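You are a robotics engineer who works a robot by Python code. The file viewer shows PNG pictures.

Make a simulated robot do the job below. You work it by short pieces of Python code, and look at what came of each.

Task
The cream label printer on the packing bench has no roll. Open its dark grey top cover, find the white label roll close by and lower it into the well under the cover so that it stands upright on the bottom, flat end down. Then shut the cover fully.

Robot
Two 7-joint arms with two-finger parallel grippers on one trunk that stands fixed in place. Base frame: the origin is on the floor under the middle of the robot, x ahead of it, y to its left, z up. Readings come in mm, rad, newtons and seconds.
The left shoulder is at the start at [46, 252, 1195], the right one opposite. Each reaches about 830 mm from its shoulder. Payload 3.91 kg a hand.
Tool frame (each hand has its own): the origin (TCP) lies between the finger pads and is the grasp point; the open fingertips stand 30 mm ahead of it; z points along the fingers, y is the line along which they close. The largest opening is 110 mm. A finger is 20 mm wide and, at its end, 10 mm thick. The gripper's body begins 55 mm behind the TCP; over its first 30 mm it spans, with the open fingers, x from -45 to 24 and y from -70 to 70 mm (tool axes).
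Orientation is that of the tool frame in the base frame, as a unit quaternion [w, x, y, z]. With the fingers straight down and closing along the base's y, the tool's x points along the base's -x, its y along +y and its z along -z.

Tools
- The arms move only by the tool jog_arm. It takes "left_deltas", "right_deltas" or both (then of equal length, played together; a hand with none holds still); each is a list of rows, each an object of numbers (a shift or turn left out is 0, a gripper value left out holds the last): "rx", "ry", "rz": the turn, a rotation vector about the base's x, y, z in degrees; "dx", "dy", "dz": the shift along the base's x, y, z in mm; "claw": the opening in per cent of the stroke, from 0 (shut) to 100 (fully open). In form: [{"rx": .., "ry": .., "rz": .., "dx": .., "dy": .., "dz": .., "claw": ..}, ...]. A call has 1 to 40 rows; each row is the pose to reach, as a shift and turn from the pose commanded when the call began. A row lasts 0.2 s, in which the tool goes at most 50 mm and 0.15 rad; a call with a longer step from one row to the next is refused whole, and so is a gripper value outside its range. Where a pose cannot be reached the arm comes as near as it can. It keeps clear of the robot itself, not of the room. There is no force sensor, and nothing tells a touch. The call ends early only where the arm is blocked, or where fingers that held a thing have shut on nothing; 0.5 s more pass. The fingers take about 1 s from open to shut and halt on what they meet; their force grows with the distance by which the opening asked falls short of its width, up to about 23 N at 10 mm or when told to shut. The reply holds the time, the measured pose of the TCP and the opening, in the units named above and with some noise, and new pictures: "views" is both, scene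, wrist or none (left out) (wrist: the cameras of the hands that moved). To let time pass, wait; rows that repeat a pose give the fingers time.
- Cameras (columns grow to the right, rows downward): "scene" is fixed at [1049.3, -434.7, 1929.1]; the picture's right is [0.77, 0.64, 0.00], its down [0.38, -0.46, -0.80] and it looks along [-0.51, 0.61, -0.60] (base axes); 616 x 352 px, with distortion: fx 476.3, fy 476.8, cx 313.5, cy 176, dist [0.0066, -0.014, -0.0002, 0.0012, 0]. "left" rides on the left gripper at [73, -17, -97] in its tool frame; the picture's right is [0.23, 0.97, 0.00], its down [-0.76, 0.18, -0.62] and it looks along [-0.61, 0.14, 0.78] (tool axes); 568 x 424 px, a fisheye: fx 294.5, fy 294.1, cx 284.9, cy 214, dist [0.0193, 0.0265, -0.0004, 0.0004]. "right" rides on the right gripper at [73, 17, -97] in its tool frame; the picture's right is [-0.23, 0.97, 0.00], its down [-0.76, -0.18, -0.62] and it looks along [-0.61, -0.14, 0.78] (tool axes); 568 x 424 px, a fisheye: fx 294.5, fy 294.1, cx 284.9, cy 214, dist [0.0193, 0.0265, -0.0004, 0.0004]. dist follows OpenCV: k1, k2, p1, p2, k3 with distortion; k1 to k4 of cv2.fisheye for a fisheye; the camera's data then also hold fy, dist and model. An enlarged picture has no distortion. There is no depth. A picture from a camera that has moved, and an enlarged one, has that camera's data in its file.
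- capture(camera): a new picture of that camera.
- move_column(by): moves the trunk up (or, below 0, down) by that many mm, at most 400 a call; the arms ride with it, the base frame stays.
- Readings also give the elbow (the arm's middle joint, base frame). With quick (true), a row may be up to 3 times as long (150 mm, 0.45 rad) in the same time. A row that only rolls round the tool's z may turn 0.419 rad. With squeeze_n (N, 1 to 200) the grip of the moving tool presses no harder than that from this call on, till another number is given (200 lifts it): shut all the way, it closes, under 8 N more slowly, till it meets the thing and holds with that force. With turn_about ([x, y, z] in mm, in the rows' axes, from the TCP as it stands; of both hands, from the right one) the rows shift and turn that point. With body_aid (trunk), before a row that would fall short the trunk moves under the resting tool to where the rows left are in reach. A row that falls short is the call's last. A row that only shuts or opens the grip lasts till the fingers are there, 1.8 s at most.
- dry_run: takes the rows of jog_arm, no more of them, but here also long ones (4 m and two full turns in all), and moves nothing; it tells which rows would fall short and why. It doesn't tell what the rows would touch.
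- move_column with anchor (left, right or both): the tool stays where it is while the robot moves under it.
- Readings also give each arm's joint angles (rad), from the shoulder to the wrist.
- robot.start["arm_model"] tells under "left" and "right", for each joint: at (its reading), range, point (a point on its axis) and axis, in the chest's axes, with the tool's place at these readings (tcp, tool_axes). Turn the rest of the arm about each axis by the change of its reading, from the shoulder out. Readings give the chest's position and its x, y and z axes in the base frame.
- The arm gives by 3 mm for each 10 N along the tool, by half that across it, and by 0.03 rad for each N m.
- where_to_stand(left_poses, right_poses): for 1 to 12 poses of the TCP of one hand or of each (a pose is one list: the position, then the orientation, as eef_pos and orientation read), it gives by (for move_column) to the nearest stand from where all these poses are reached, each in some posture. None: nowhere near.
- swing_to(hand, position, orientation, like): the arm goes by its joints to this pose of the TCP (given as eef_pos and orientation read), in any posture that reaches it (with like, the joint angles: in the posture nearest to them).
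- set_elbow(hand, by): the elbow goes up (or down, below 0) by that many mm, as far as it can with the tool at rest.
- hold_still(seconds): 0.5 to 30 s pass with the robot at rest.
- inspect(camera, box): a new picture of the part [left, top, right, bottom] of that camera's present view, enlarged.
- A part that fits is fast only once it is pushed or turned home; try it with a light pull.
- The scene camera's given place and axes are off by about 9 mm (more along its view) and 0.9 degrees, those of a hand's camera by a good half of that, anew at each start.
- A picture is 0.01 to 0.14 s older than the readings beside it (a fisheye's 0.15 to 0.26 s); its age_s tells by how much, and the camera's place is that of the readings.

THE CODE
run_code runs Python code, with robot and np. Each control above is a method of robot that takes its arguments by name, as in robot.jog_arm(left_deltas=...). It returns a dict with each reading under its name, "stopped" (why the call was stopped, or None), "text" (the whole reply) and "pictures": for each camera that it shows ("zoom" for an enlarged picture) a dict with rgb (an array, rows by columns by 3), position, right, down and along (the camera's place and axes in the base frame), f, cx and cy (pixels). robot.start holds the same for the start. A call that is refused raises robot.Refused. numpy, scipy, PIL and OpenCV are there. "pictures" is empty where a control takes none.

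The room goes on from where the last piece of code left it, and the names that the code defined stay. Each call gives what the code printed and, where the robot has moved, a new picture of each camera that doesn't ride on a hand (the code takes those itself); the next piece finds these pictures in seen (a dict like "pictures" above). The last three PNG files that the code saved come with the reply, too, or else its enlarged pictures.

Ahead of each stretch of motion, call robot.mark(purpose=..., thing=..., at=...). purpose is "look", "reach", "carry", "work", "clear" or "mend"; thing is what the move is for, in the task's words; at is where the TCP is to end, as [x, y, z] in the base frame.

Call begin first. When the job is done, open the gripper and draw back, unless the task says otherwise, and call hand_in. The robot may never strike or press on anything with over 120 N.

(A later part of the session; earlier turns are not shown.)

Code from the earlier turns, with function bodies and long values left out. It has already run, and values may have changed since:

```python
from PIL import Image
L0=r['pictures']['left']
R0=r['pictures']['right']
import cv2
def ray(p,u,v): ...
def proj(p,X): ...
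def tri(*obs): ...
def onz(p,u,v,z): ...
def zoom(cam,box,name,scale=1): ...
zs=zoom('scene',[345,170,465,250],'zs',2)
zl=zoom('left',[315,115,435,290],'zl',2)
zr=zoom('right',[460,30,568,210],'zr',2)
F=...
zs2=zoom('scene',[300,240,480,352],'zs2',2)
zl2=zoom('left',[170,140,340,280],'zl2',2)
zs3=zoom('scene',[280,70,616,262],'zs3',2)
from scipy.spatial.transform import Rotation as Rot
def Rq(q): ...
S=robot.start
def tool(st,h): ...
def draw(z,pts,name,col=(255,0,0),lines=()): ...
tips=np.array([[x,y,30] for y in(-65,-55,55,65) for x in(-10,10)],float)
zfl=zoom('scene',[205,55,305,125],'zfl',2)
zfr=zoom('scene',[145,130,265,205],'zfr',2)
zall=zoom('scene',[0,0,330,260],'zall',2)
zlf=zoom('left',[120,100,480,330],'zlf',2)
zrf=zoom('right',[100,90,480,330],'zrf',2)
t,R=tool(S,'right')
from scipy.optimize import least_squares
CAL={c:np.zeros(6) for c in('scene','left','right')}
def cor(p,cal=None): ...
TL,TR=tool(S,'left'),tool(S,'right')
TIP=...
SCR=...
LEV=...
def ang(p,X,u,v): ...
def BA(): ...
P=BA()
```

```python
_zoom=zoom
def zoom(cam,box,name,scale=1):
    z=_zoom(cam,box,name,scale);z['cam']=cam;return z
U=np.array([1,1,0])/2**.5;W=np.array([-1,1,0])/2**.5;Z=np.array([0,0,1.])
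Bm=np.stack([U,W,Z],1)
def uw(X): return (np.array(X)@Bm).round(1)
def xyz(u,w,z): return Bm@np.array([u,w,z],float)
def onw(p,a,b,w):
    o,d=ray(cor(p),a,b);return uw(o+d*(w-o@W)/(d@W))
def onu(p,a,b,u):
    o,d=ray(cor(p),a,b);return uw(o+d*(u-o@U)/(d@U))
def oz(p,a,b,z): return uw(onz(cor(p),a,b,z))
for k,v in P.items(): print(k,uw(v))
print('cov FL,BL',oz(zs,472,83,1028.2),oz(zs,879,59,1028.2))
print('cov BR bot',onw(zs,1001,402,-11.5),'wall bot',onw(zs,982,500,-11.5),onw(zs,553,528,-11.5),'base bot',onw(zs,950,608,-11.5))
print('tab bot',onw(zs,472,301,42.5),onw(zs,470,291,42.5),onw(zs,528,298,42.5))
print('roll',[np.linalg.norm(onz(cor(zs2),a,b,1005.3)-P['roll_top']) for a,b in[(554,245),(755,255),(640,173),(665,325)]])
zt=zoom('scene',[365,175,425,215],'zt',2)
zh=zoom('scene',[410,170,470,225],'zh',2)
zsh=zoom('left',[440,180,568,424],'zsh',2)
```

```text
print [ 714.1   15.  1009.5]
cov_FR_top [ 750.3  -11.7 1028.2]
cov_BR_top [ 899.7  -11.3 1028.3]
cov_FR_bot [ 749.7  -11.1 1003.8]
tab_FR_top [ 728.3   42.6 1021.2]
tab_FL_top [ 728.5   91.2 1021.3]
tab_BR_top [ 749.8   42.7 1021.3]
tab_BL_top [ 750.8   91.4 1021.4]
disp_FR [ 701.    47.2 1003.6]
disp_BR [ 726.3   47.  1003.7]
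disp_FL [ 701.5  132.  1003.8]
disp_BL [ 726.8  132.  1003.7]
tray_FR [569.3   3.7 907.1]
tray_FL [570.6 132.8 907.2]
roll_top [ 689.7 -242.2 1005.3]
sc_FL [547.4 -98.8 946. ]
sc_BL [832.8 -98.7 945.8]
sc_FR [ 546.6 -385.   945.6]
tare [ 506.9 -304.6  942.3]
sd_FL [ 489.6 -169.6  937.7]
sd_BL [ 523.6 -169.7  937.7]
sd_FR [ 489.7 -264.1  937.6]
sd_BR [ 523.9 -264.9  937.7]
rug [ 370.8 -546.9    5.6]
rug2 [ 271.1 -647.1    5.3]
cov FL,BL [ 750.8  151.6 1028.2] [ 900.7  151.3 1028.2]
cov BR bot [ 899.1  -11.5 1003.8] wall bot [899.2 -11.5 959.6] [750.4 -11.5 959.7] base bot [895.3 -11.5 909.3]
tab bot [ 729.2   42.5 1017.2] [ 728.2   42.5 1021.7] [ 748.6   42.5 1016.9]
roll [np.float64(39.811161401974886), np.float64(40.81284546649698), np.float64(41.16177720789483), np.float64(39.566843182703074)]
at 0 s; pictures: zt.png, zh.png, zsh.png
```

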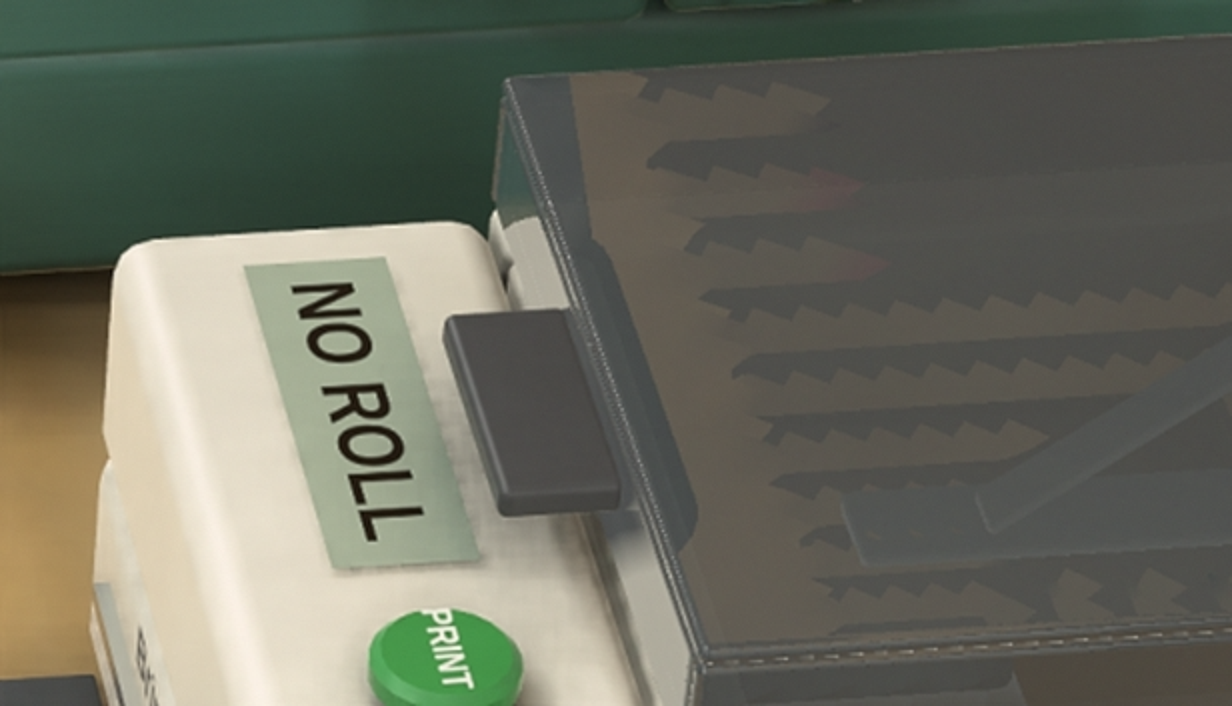

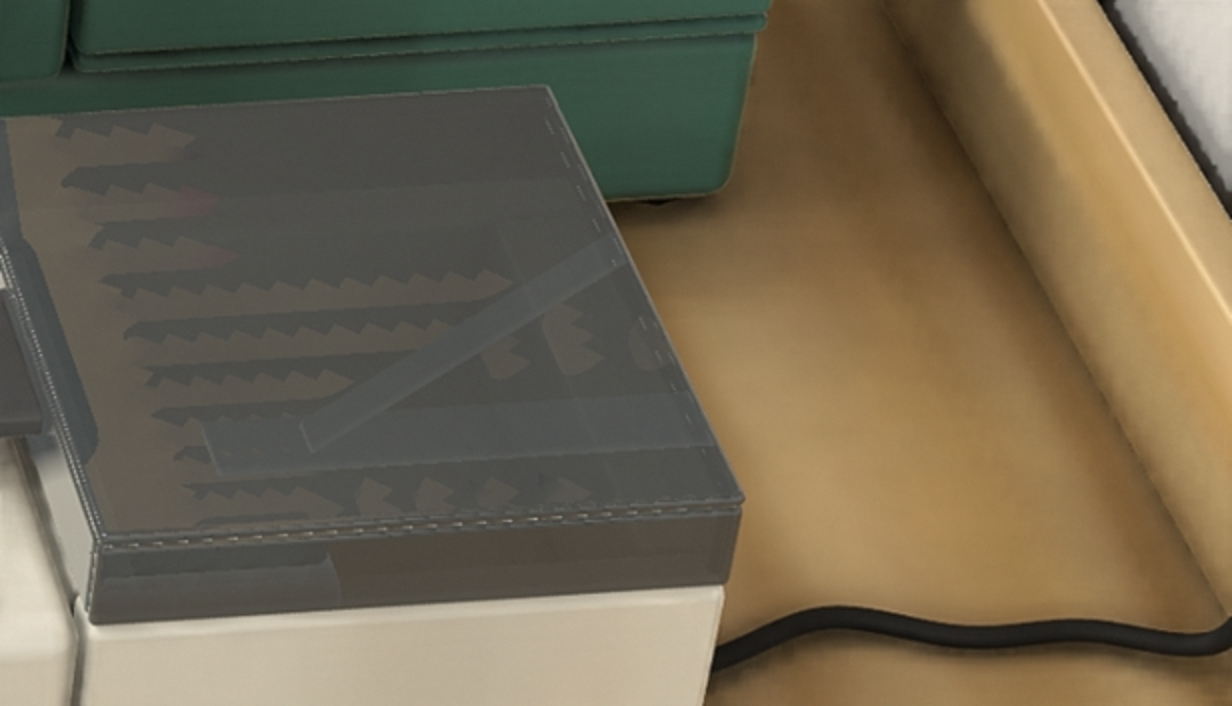

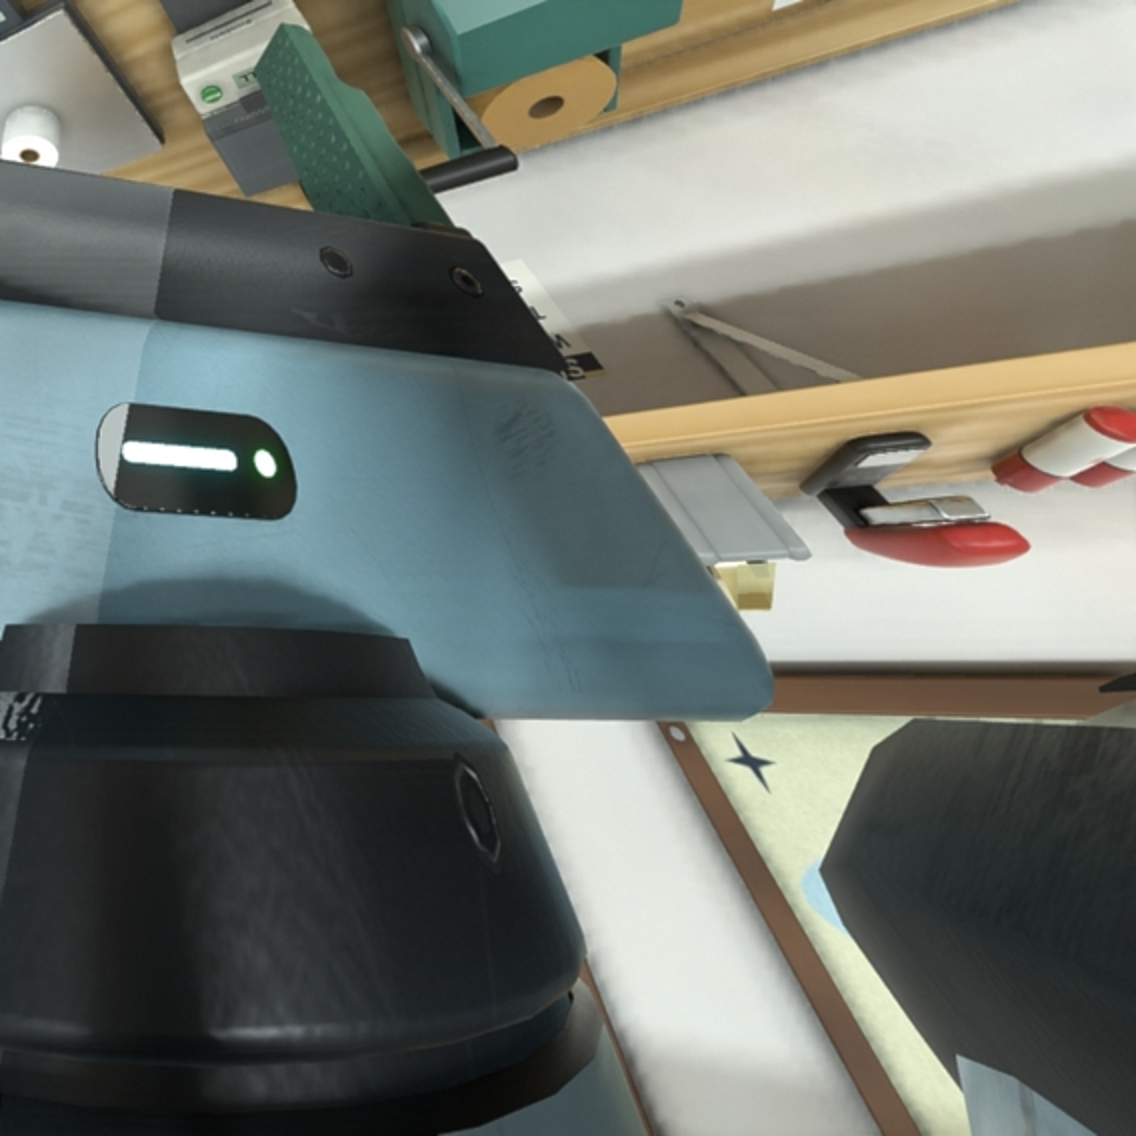

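```python
def lineW(*obs):
    A=[];b=[]
    for p,a,c in obs:
        o,d=ray(cor(p),a,c);o=o@Bm;d=d@Bm;n=np.array([d[2],-d[0]]);n/=np.linalg.norm(n);A.append(n);b.append(n@o[[0,2]])
    return np.linalg.lstsq(np.array(A),np.array(b),rcond=None)[0]
sh=lineW((zs3,905,548),(zs3,548,0),(zsh,640,445),(zsh,1130,385));print('shelf',sh,oz(zs3,905,548,sh[1]))
print('lever',uw(tri((cor(zs3),432,208),(cor(zsh),512,157))[0]),'pivot',uw(tri((cor(zs3),385,362),(cor(zsh),411,46))[0]))
print('tab',[oz(zt,a,b,1022) for a,b in[(444,317),(570,310),(497,499),(620,492)]],onw(zt,499,517,43))
print('tab zr',[oz(zr,a,b,1022) for a,b in[(718,777),(893,652)]])
def qof(R):
    q=Rot.from_matrix(R).as_quat();return [float(q[3]),*map(float,q[:3])]
def ori(pitch,yaw=45,roll=0):
    # fingers point along heading yaw, pitch deg below horizontal; roll about tool z
    return (Rot.from_euler('z',yaw,degrees=True)*Rot.from_euler('y',90+pitch,degrees=True)*Rot.from_euler('z',roll,degrees=True)).as_matrix()
print(ori(90,0).round(2))
def pose(p,R): return [*map(float,p),*qof(R)]
for nm,ps in {'tab45':[pose(xyz(720,68,1035),ori(45))],'tab45 camup':[pose(xyz(720,68,1035),ori(45,45,180))],
 'open':[pose(xyz(945,68,1175),ori(45))],'open30':[pose(xyz(940,68,1170),ori(30))],'open60':[pose(xyz(945,68,1175),ori(60))],
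 'roll':[pose(xyz(690,-242,1000),ori(90,0))],'well':[pose(xyz(825,69,1010),ori(90))],'wellup':[pose(xyz(825,69,1090),ori(90))]}.items():
    print(nm,robot.where_to_stand(left_poses=ps)['text'])
```

```text
shelf [ 860.096 1360.496] [ 857.7 -432.  1360.5]
lever [ 787.8  245.7 1164.1] pivot [ 756.5  235.2 1013.1]
tab [array([ 728.2,   91.3, 1022. ]), array([ 750.7,   91.1, 1022. ]), array([ 727.3,   40.9, 1022. ]), array([ 748.5,   40.6, 1022. ])] [ 728.6   43.  1016.1]
tab zr [array([ 727.5,   40.2, 1022. ]), array([ 726.6,   90.7, 1022. ])]
[[-1.  0.  0.]
 [ 0.  1.  0.]
 [-0.  0. -1.]]
tab45 by: 0.0
tab45 camup by: 0.0
open by: None
open30 by: 0.0
open60 by: None
roll by: -100.0
well by: -100.0
wellup by: None
at 0 s; pictures: scene
```

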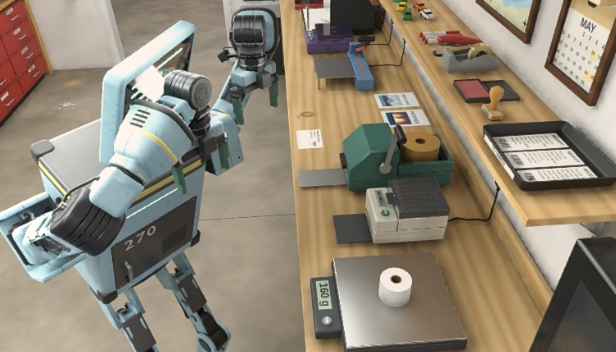

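```python
print('handle end',onu(zs3,453,259,788))
AM=S['arm_model']['left']
def fk(q,st):
    C=np.array(st['chest axes']).T;c=np.array(st['chest position'])
    R=np.eye(3);t=np.zeros(3);pts=[]
    for i in range(7):
        a=np.array(AM['axis'][i]);a=a/np.linalg.norm(a);p=np.array(AM['point'][i])
        pts.append(c+C@(R@p+t))
        Ri=Rot.from_rotvec(a*(q[i]-AM['at'][i])).as_matrix()
        t=t+R@(p-Ri@p);R=R@Ri
    return c+C@(R@np.array(AM['tcp'])+t),C@R@np.array(AM['tool_axes']).T,np.array(pts)
print(fk(S['left_joint angles'],S)[:2])
lo,hi=np.array(AM['range']).T
def ik(p,R,q0,st):
    q0=np.clip(q0,lo+.021,hi-.021)
    def f(q):
        t,Rr,_=fk(q,st);return np.r_[t-p,200*Rot.from_matrix(Rr@R.T).as_rotvec(),1.0*(q-q0)]
    s=least_squares(f,q0,bounds=(lo+.02,hi-.02));return s.x,np.linalg.norm(s.fun[:6])
from scipy.spatial.transform import Slerp
def lin(p0,R0_,p1,R1,n):
    sl=Slerp([0,1],Rot.from_matrix([R0_,R1]));return [(p0+(p1-p0)*s,sl(s).as_matrix()) for s in np.arange(1,n+1)/n]
CMD=[TL[0].copy(),TL[1].copy()]
def rows(ps,claw=None):
    out=[]
    for i,(p,R) in enumerate(ps):
        d=p-CMD[0];r=np.degrees(Rot.from_matrix(R@CMD[1].T).as_rotvec())
        o=dict(zip(['dx','dy','dz','rx','ry','rz'],map(float,[*d,*r])))
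        if claw is not None:
            c=claw[i] if hasattr(claw,'__len__') else claw
            if c is not None:o['claw']=float(c)
        out.append(o)
    return out
for roll in (0,180):
    keys=[(xyz(670,66,1065),ori(35,45,roll)),(xyz(715,66,1033),ori(35,45,roll)),(xyz(780,66,1160),ori(35,45,roll)),(xyz(925,66,1178),ori(35,45,roll)),(xyz(750,0,1170),ori(45,35,roll)),(xyz(690,-242,990),ori(60,15,roll)),(xyz(825,69,1080),ori(60,45,roll)),(xyz(825,69,1000),ori(60,45,roll))]
    q=np.array(S['left_joint angles']);cur=TL
    for k in keys:
        for p,R in lin(*cur,*k,8): q,e=ik(p,R,q,S)
        cur=k;print(q.round(2),round(e,1),uw(fk(q,S)[2][3]))
    try: print(robot.dry_run(left_deltas=rows(keys))['text'])
    except Exception as e: print(e)
```

```text
handle end [ 788.   163.5 1165. ]
(array([ 222.032,  291.161, 1371.448]), array([[-1.   , -0.001, -0.001],
       [-0.001,  1.   ,  0.001],
       [ 0.001,  0.001, -1.   ]]))
[ 0.22  1.31  0.2   2.31 -2.67  1.61 -1.81] 0.0 [ 452.7  361.8 1110.8]
[ 0.32  1.29  0.04  2.14 -2.73  1.46 -1.84] 0.0 [ 456.3  354.4 1103.1]
[ 0.98  1.24 -0.18  1.87 -2.57  1.59 -2.21] 0.0 [ 496.3  303.5 1118.9]
[ 1.49  0.96 -0.39  1.14 -2.74  1.31 -2.62] 0.0 [ 535.8  199.3 1135.4]
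[ 1.25  1.06 -0.29  1.83 -2.47  1.79 -2.38] 0.0 [ 520.   241.4 1108.9]
[ 1.32  0.53 -0.63  1.42 -2.58  1.59 -2.47] 0.0 [ 501.1   73.6 1044.8]
[ 1.21  1.06 -0.3   1.41 -2.42  1.69 -2.47] 0.0 [ 517.8  244.1 1104.4]
[ 1.01  1.05 -0.28  1.42 -2.43  1.53 -2.41] 0.0 [ 502.9  258.4 1075.8]
every row is in reach
[-0.23  2.55 -0.31  2.36 -2.84  1.18 -2.98] 105.8 [ 470.4  162.1 1404.1]
[-0.33  2.55 -0.31  2.17 -2.84  1.02 -2.98] 98.7 [ 485.2  147.2 1385.1]
[-0.06  2.55 -0.41  1.91 -2.84  0.55 -2.98] 138.7 [ 443.9  191.8 1429.3]
[-0.95  2.54 -0.62  0.05 -2.84 -0.97 -2.95] 56.1 [ 539.5  106.6 1241.2]
[-0.84  2.55 -0.36  0.05 -2.84 -1.58 -2.98] 165.2 [ 533.8  100.4 1267.6]
[-0.55  2.55  0.22  1.66 -2.84  0.01 -2.98] 186.1 [ 507.7  106.3 1342.6]
[-1.04  2.53 -0.49  0.05 -2.84 -1.44 -2.98] 84.4 [ 541.9  103.9 1214.9]
[-1.13  2.55 -0.43  0.19 -2.84 -1.24 -2.98] 88.5 [ 541.3   95.2 1189.7]
left hand would fall short: row 1, 2, 3, 4, 5, 6, 7, 8 (row 1: joint 6, 7 at its end (1 is at the shoulder); short by 290.0 mm and 1.641 rad; another posture of the arm reaches the last pose; with body_aid the robot looks for a place from which the rows are in reach)
at 0 s; pictures: scene
```

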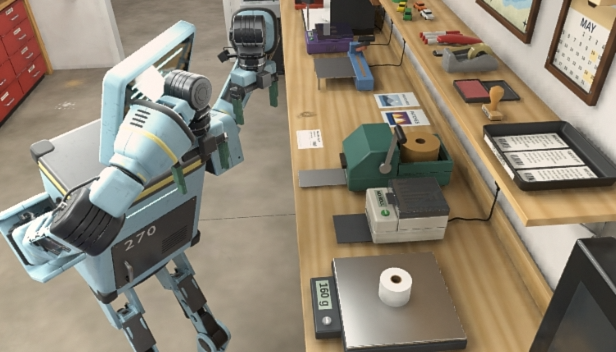

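```python
def ease(n,a=.25):
    t=np.linspace(0,1,401);v=np.minimum(1,np.minimum(t,1-t)/a+.12);s=np.cumsum(v);s=(s-s[0])/(s[-1]-s[0])
    return np.interp(np.arange(1,n+1)/n,t,s)
def seg(p1,R1,n,p0=None,Ra=None):
    p0=CMD[0] if p0 is None else p0;Ra=CMD[1] if Ra is None else Ra
    sl=Slerp([0,1],Rot.from_matrix([Ra,R1]));return [(p0+(p1-p0)*s,sl(min(s,1)).as_matrix()) for s in ease(n)]
def go(ps,claw=None,**kw):
    global LAST
    r=robot.jog_arm(left_deltas=rows(ps,claw),**kw);LAST=r
    t,R=tool(r,'left')
    if r['stopped']: print('STOPPED',r['text']);CMD[:]=[t,R]
    else: CMD[:]=[ps[-1][0].copy(),ps[-1][1].copy()]
    print('t',r['time'],'tcp',uw(t),'err',uw(t-ps[-1][0]),np.degrees(Rot.from_matrix(R@ps[-1][1].T).as_rotvec()).round(2),'open',r['left_gripper_width'],'q',r['left_joint angles'],'elbow',uw(r['left_elbow']),'chest',r['chest position'])
    return r
def cap(cam,name,scale=2):
    p=robot.capture(camera=cam)['pictures'][cam];p=dict(p);p['cam']=cam
    im=Image.fromarray(p['rgb']);im=im.resize((im.width*scale,im.height*scale),Image.BICUBIC)
    p['f']*=scale;p['fy']*=scale;p['cx']=(p['cx']+.5)*scale-.5;p['cy']=(p['cy']+.5)*scale-.5;p['rgb']=np.array(im);im.save(name+'.png');return p
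pre=xyz(682,66,1058)
ps=seg(pre,ori(35),14)
print(robot.dry_run(left_deltas=rows(ps))['text'])
robot.mark(purpose='reach',thing='top cover of the label printer',at=list(map(float,xyz(715.3,66,1033.5))))
r=go(ps,np.linspace(100,62,14))
T1=tool(r,'left')
L1=cap('left','l1')
zs4=zoom('scene',[320,150,440,230],'zs4',2)
zl4=zoom('left',[170,90,410,300],'zl4',2)
```

```text
every row is in reach
t 3.4 tcp [ 683.1   65.9 1055.7] err [ 1.1 -0.1 -2.3] [ 0.16 -0.11 -0.13] open 68.0 q [0.251, 1.262, 0.176, 2.265, -2.714, 1.583, -1.862] elbow [ 453.4  357.7 1094.7] chest [27.7, 0.2, 1200.9]
at 3 s; pictures: scene, l1.png, zs4.png, zl4.png
```

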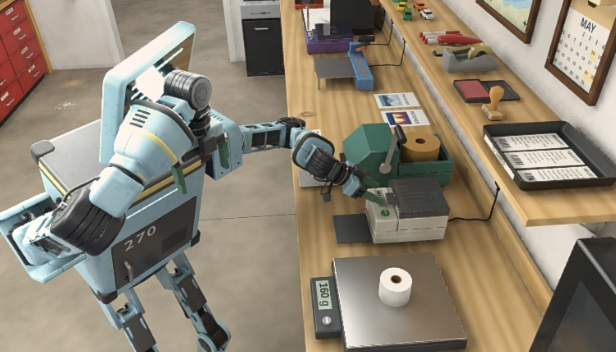

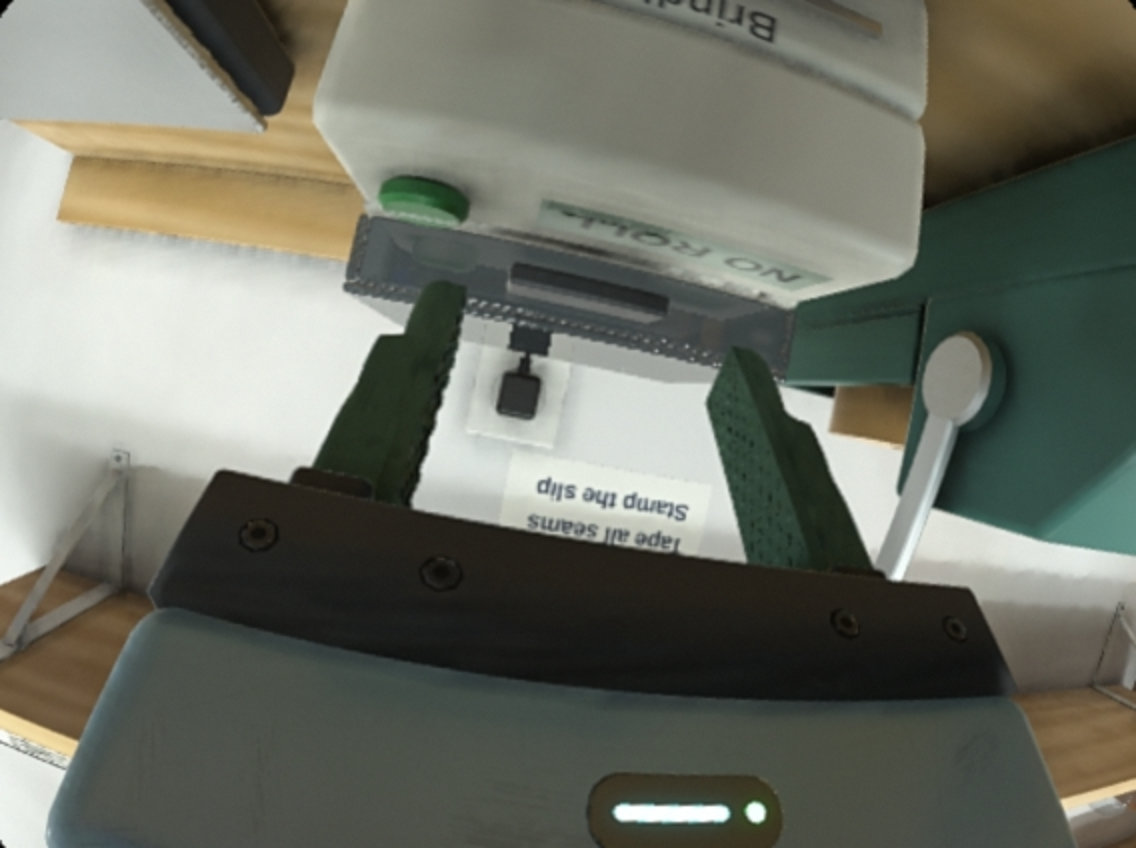

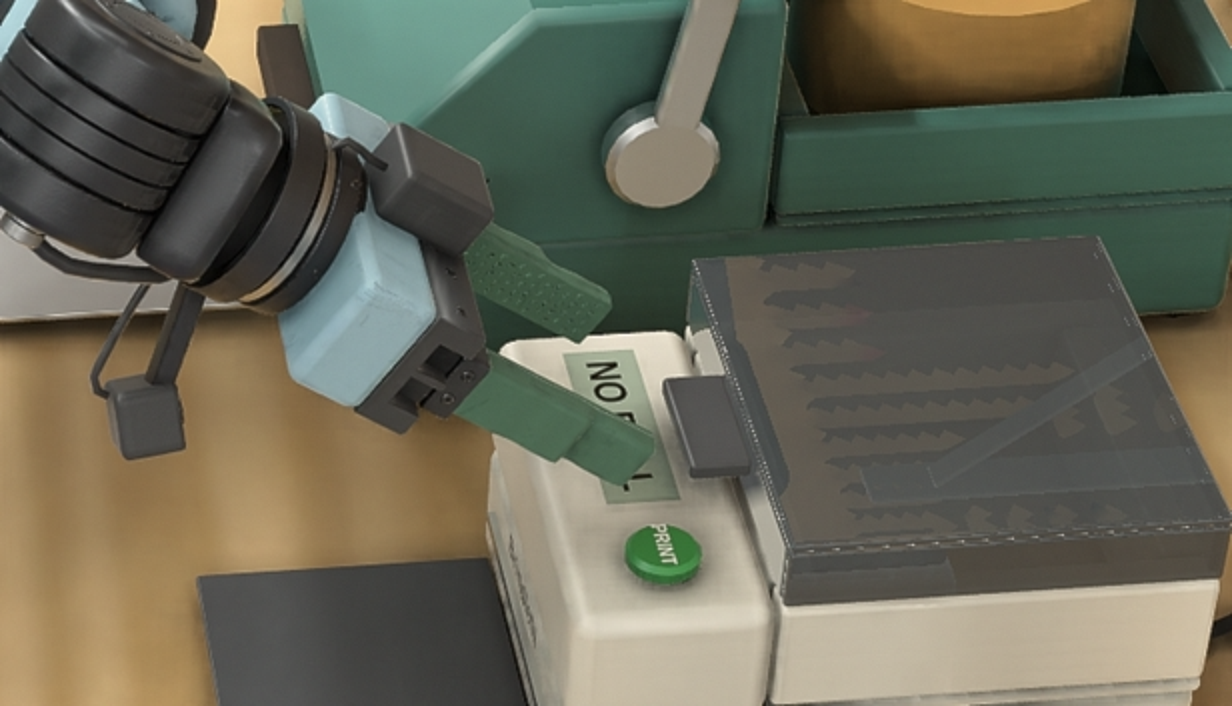

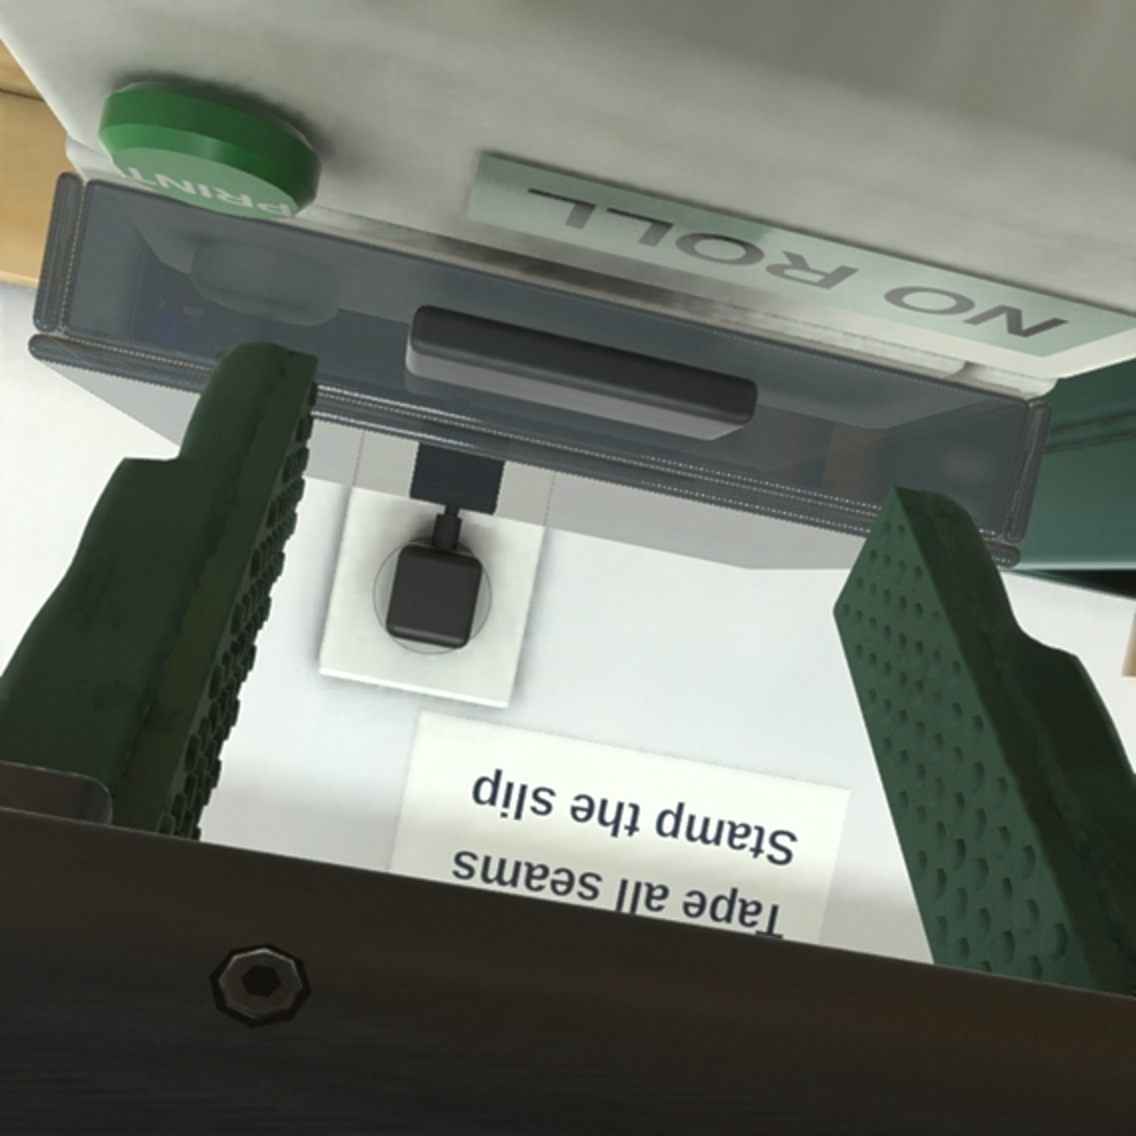

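```python
for k in ['tab_FR_top','tab_FL_top','tab_BR_top','tab_BL_top']: F.pop(k)
LEV.pop()
F['disp_FR'].append((zl4,482,152));F['disp_BR'].append((zl4,466,220));F['disp_BL'].append((zl4,1042,356));F['disp_FL'].append((L1,833,281))
F['cov_FR_top'].append((zl4,27,355));F['cov_FR_bot'].append((zl4,59,171));F['sc_BL'].append((L1,264,130))
F['cov_FL_top']=[(zs,472,83),(zl4,1018,570)];F['cov_BL_top']=[(zs,879,59),(zl4,750,568)]
LEV[0]+=['cov_FL_top','cov_BL_top']
F['tab_FR_top']=[(zt,497,499),(zl4,407,347),(zr,718,777)]
F['tab_FL_top']=[(zt,444,317),(zl4,754,423),(zr,893,652)]
TIP+=[(zl4,T1,1,-34,317,357),(zl4,T1,1,34,891,487),(zl4,T1,-1,34,833,610),(zs4,T1,1,34,582,342),(zs4,T1,-1,34,612,307)]
P=BA()
for k,v in P.items(): print(k,uw(v),tri(*[(cor(p),u,w) for p,u,w in F[k]])[1])
ut=uw(P['tab_FR_top'])[0]
print([onu(zl4,a,b,ut) for a,b in[(413,303),(407,347),(758,381),(754,423)]])
print(robot.capture(camera='left')['text'])
```

```text
cost 38.918543269712124 336 2.609236432050115
{'scene': array([ -4.12, -12.46, -11.81,   0.52,  -1.14,   0.1 ]), 'left': array([-5.5 ,  0.65, -4.92, -0.36, -0.15, -0.51]), 'right': array([ 0.97, -2.12,  9.13, -0.39,  0.59, -0.1 ])} [  9.3  29.8  22.7  25.1 -62.6  23.2  45.4 -62.8]
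print [ 715.9   12.3 1011. ] [0.1, 0.3, 0.3]
cov_FR_top [ 750.1  -14.4 1032.4] [1.7, 0.9, 0.1, 1.5]
cov_BR_top [ 899.8  -14.5 1032.4] [0.4, 0.3, 0.1]
cov_FR_bot [ 751.2  -14.2 1005.7] [0.2, 0.3, 0.2, 0.5]
disp_FR [ 703.    44.5 1004.5] [0.4, 0.2, 0.1, 0.5]
disp_BR [ 728.5   44.4 1004.8] [0.3, 0.2, 0.2, 0.1]
disp_FL [ 703.3  128.8 1004.8] [0.2, 0.3, 0.3]
disp_BL [ 728.6  128.9 1004.7] [0.1, 0.2, 0.3]
tray_FR [571.6   0.9 907.7] [0.5, 0.8, 0.3]
tray_FL [573.  130.  907.7] [0.1, 0.1]
roll_top [ 691. -245. 1008.] [0.6, 0.6]
sc_FL [ 548.7 -101.4  948.3] [0.6, 0.6, 0.1]
sc_BL [ 835.  -102.   948.4] [1.4, 0.7, 1.1, 0.0]
sc_FR [ 547.9 -387.8  948.1] [0.1, 0.4, 0.4]
tare [ 508.3 -307.3  944.3] [0.1, 0.2, 0.3]
sd_FL [ 491.2 -172.1  939.2] [0.3, 0.3]
sd_BL [ 525.2 -172.4  939.2] [0.0, 0.0]
sd_FR [ 491.2 -266.8  939.2] [0.3, 0.3, 0.5]
sd_BR [ 525.5 -267.7  939.3] [0.5, 0.3, 0.7]
rug [ 376.4 -554.8    5.7] [1.1, 1.1]
rug2 [ 276.2 -655.     5.4] [0.1, 0.1]
cov_FL_top [ 751.1  144.1 1032.8] [0.2, 0.2]
cov_BL_top [ 900.5  143.6 1033.2] [0.3, 0.3]
tab_FR_top [ 729.7   39.  1022.8] [0.4, 1.0, 1.1]
tab_FL_top [ 729.6   89.  1022.6] [0.2, 0.5, 0.6]
[array([ 729.7,   39.5, 1017. ]), array([ 729.7,   39.8, 1022.9]), array([ 729.7,   88.7, 1016.8]), array([ 729.7,   89.4, 1022.7])]
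taken
at 3 s; pictures: none, as the robot has not moved
```

```python
def tcp_from(p,R): return np.array(p['position'])-R@np.array([73,-17,-97.])
for i in range(4):
    p=robot.capture(camera='left')['pictures']['left'];print(uw(tcp_from(p,T1[1])))
print(uw(tcp_from(zl4,T1[1])),uw(fk(LAST['left_joint angles'],LAST)[0]),uw(CMD[0]))
print(tcp_from(L0,TL[1]),tcp_from(zl,TL[1]),tcp_from(zlf,TL[1]),TL[0])
```

```text
[ 682.2   64.7 1054.7]
[ 682.2   64.7 1054.7]
[ 682.2   64.7 1054.7]
[ 682.2   64.7 1054.7]
[ 682.2   64.7 1054.7] [ 682.6   66.1 1055.4] [ 682.   66. 1058.]
[ 221.6  289.7 1371.8] [ 221.6  289.7 1371.8] [ 221.6  289.7 1371.8] [ 221.7  290.1 1373.7]
at 3 s; pictures: none, as the robot has not moved
```

```python
CMD[0]=xyz(682.4,65.4,1055.2)
WC=64.6
PIV=np.array([736.5,1020.5]);HNG=np.array([901.,1005.3])
def tabpose(a,pitch=35,back=24,piv=None):
    d=(PIV if piv is None else piv)-HNG;c,s=np.cos(np.radians(a)),np.sin(np.radians(a))
    u,z=HNG+[c*d[0]+s*d[1],-s*d[0]+c*d[1]]
    R=ori(pitch);return xyz(u,WC,z)-back*R[:,2],R
print([uw(tabpose(a)[0]) for a in(0,20,90,105)])
g=tabpose(0)
r=go(seg(*g,4)+[g],[62]*4+[0],squeeze_n=9)
zs5=zoom('scene',[345,160,465,240],'zs5',2)
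zl5=zoom('left',[170,90,410,300],'zl5',2)
```

```text
[array([ 716.8,   64.6, 1034.3]), array([ 732. ,   64.6, 1089.6]), array([ 896.5,   64.6, 1183.6]), array([ 938.6,   64.6, 1174. ])]
t 6.2 tcp [ 716.9   64.8 1034.5] err [0.  0.2 0.2] [ 0.26 -0.08 -0.08] open 49.6 q [0.339, 1.246, 0.052, 2.128, -2.752, 1.475, -1.888] elbow [ 455.   348.9 1090.5] chest [27.4, -0.1, 1202.2]
at 6 s; pictures: scene, zs5.png, zl5.png
```

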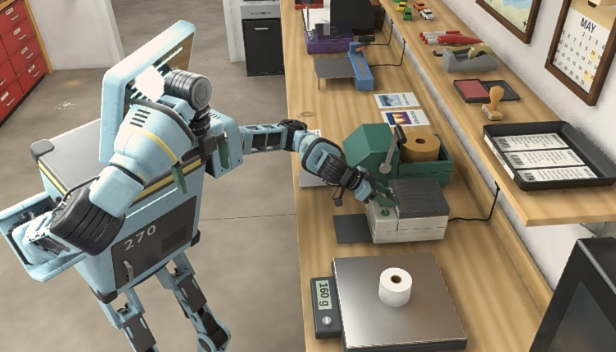

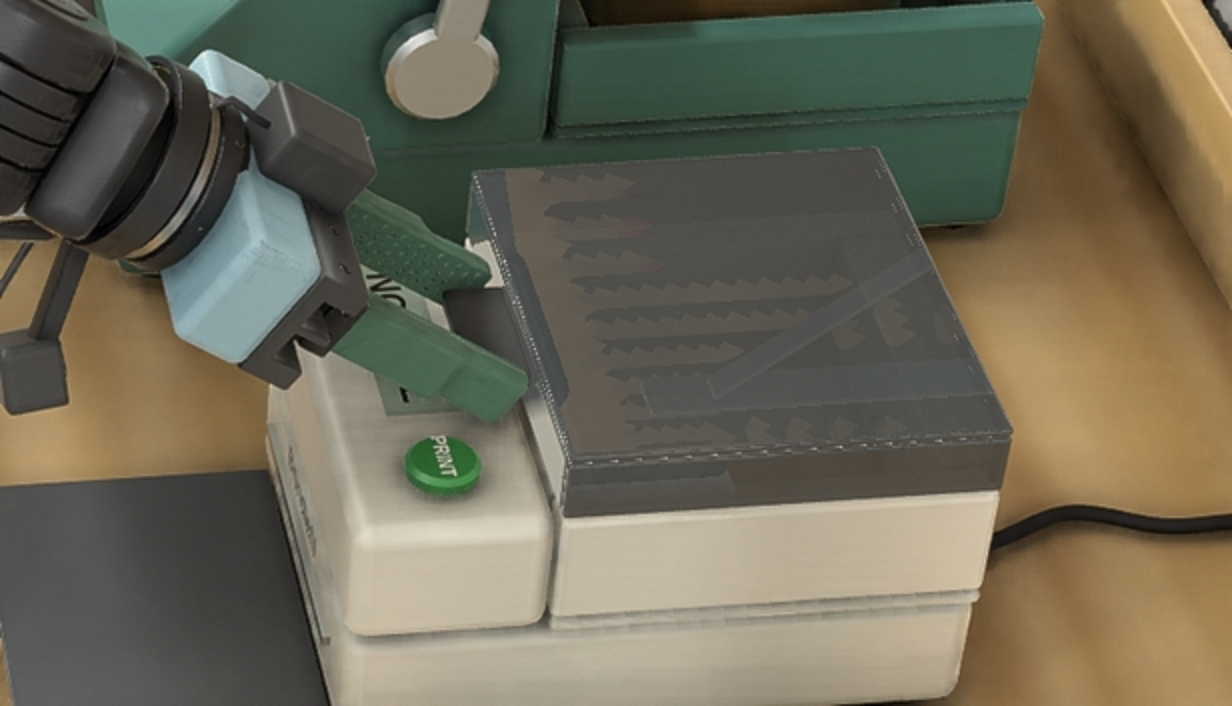

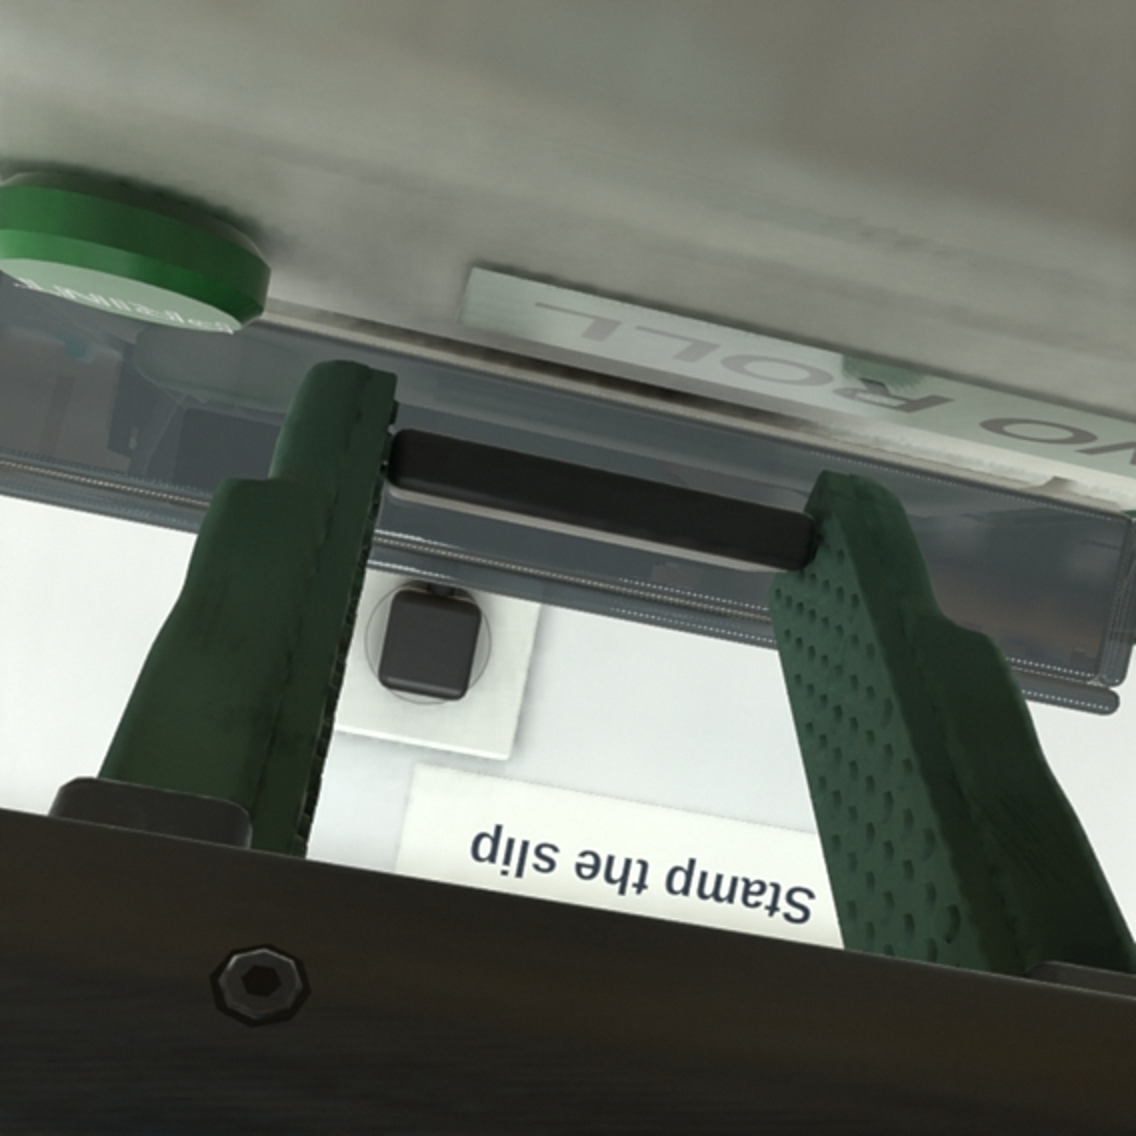

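```python
robot.mark(purpose='work',thing='top cover of the label printer',at=list(map(float,tabpose(98)[0])))
r=go([tabpose(a) for a in (1.5,4.5,9,15,21,27,30)])
zs6=zoom('scene',[335,135,485,245],'zs6',2)
zl6=zoom('left',[150,20,430,280],'zl6',2)
```

```text
t 8.0 tcp [ 747.3   63.6 1116.9] err [ 0.9 -1.   2.4] [ 0.05  0.01 -0.06] open 49.6 q [0.681, 1.304, -0.054, 2.025, -2.583, 1.546, -2.037] elbow [ 477.9  330.5 1118.5] chest [27.7, -0.5, 1201.7]
at 8 s; pictures: scene, zs6.png, zl6.png
```

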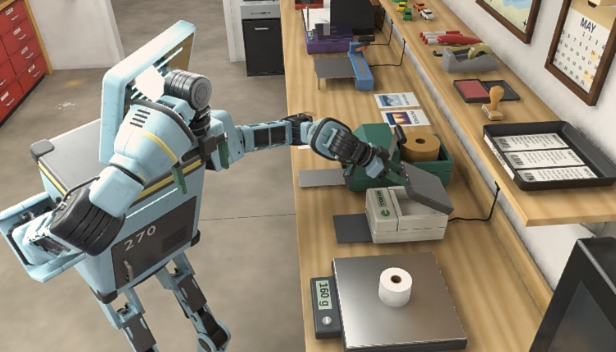

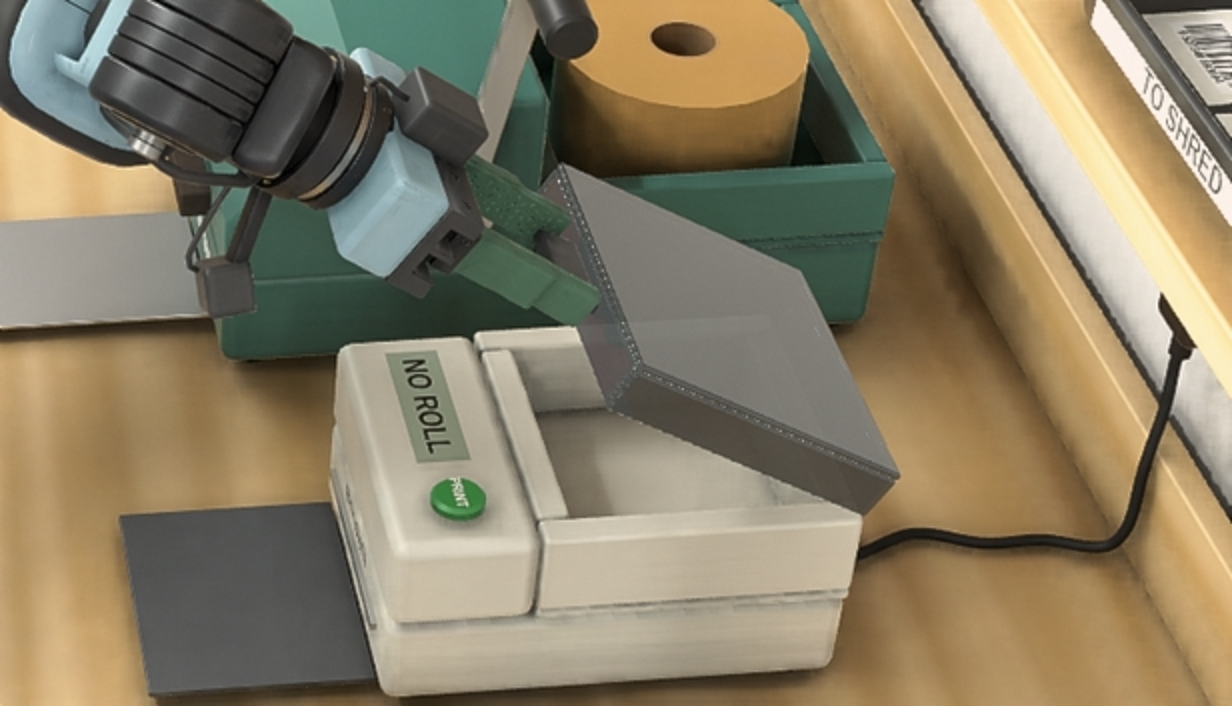

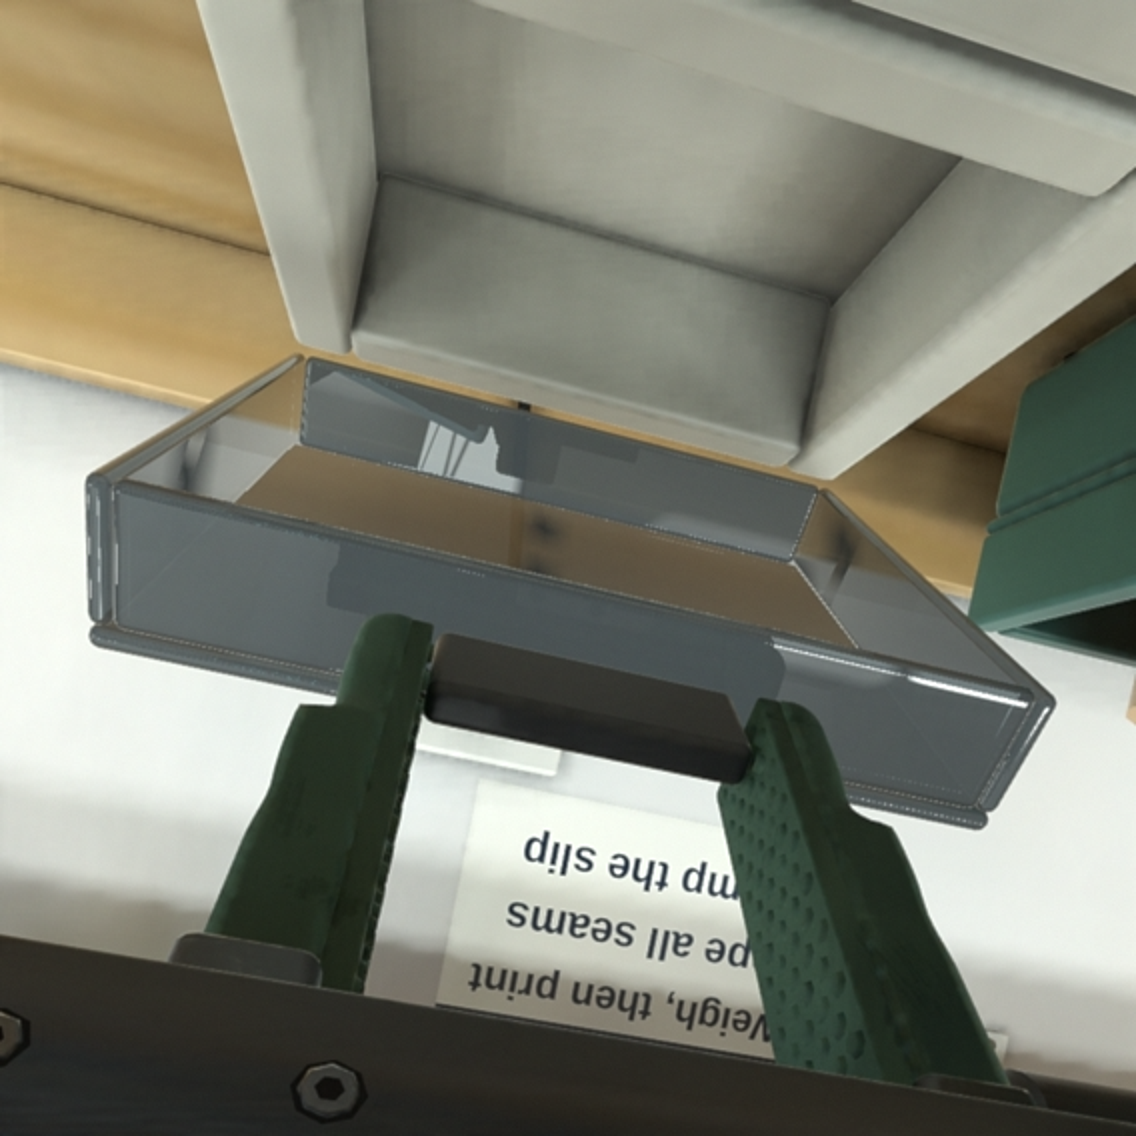

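```python
def side(p,pts,w=-14.4): return np.array([onw(p,a,b,w)[[0,2]] for a,b in pts])
A0=side(zs,[(569,374),(1013,343),(563,429),(1001,402)])
A1=side(zs6,[(641,365),(900,474),(612,408),(864,515)])
def hinge(A,B):
    a=A-A.mean(0);b=B-B.mean(0)
    th=np.arctan2((a[:,0]*b[:,1]-a[:,1]*b[:,0]).sum(),(a*b).sum());R=np.array([[np.cos(th),-np.sin(th)],[np.sin(th),np.cos(th)]])
    return -np.degrees(th),np.linalg.solve(np.eye(2)-R,B.mean(0)-R@A.mean(0)),np.abs(a@R.T-b).max()
print(A0,A1,hinge(A0,A1))
print('rear bottom',onw(zl6,296,353,-14.4),onw(zl6,826,489,144),'front bottom',onw(zl6,86,478,-14.4),onw(zl6,1056,700,144))
print('print button now',oz(zs6,458,495,1011))
print('well top',[oz(zl6,a,b,1005) for a,b in[(300,346),(352,352),(793,467),(830,480),(1100,196)]])
print('well top s',[oz(zs6,a,b,1005) for a,b in[(510,350),(567,516),(483,350),(540,520)]])
print('floor',onw(zl6,379,175,4),onw(zl6,834,300,126),onw(zs6,560,410,126))
```

```text
[[ 751.  1030.3]
 [ 900.6 1032. ]
 [ 751.3 1006.1]
 [ 900.7 1006. ]] [[ 784.7 1104.3]
 [ 913.4 1031.1]
 [ 774.3 1080.7]
 [ 900.4 1007.3]] (np.float64(30.120744183981362), array([ 903.768, 1005.078]), np.float64(1.8995455160873718))
rear bottom [ 909.1  -14.4 1003.8] [ 898.9  144.  1007.9] front bottom [ 773.9  -14.4 1080.1] [ 770.2  144.  1080.8]
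print button now [ 715.6   12.7 1011. ]
well top [array([ 900.4,  -12. , 1005. ]), array([ 895.5,    2.7, 1005. ]), array([ 896.7,  131.9, 1005. ]), array([ 899.2,  144.7, 1005. ]), array([ 764.4,  128.6, 1005. ])]
well top s [array([ 764.9,  125.8, 1005. ]), array([ 764.7,    0.2, 1005. ]), array([ 751.6,  127.1, 1005. ]), array([ 751.7,   -1.4, 1005. ])]
floor [878.1   4.  967.7] [873.2 126.  969.4] [794.1 126.  964.2]
at 8 s; pictures: none, as the robot has not moved
```

```python
HNG=np.array([903.7,1005.5])
ps=[tabpose(30+68*s) for s in ease(11)]
print(robot.dry_run(left_deltas=rows(ps))['text'])
r=go(ps)
zs7=zoom('scene',[335,105,505,245],'zs7',2)
zl7=zoom('left',[150,20,430,280],'zl7',2)
```

```text
every row is in reach
t 10.6 tcp [ 922.1   67.1 1183.6] err [-0.   2.5  0.8] [-0.14  0.21 -0.1 ] open 49.6 q [1.592, 1.052, -0.639, 1.141, -2.599, 1.276, -2.525] elbow [ 534.1  221.1 1161.3] chest [27.4, 0.2, 1202.4]
at 11 s; pictures: scene, zs7.png, zl7.png
```

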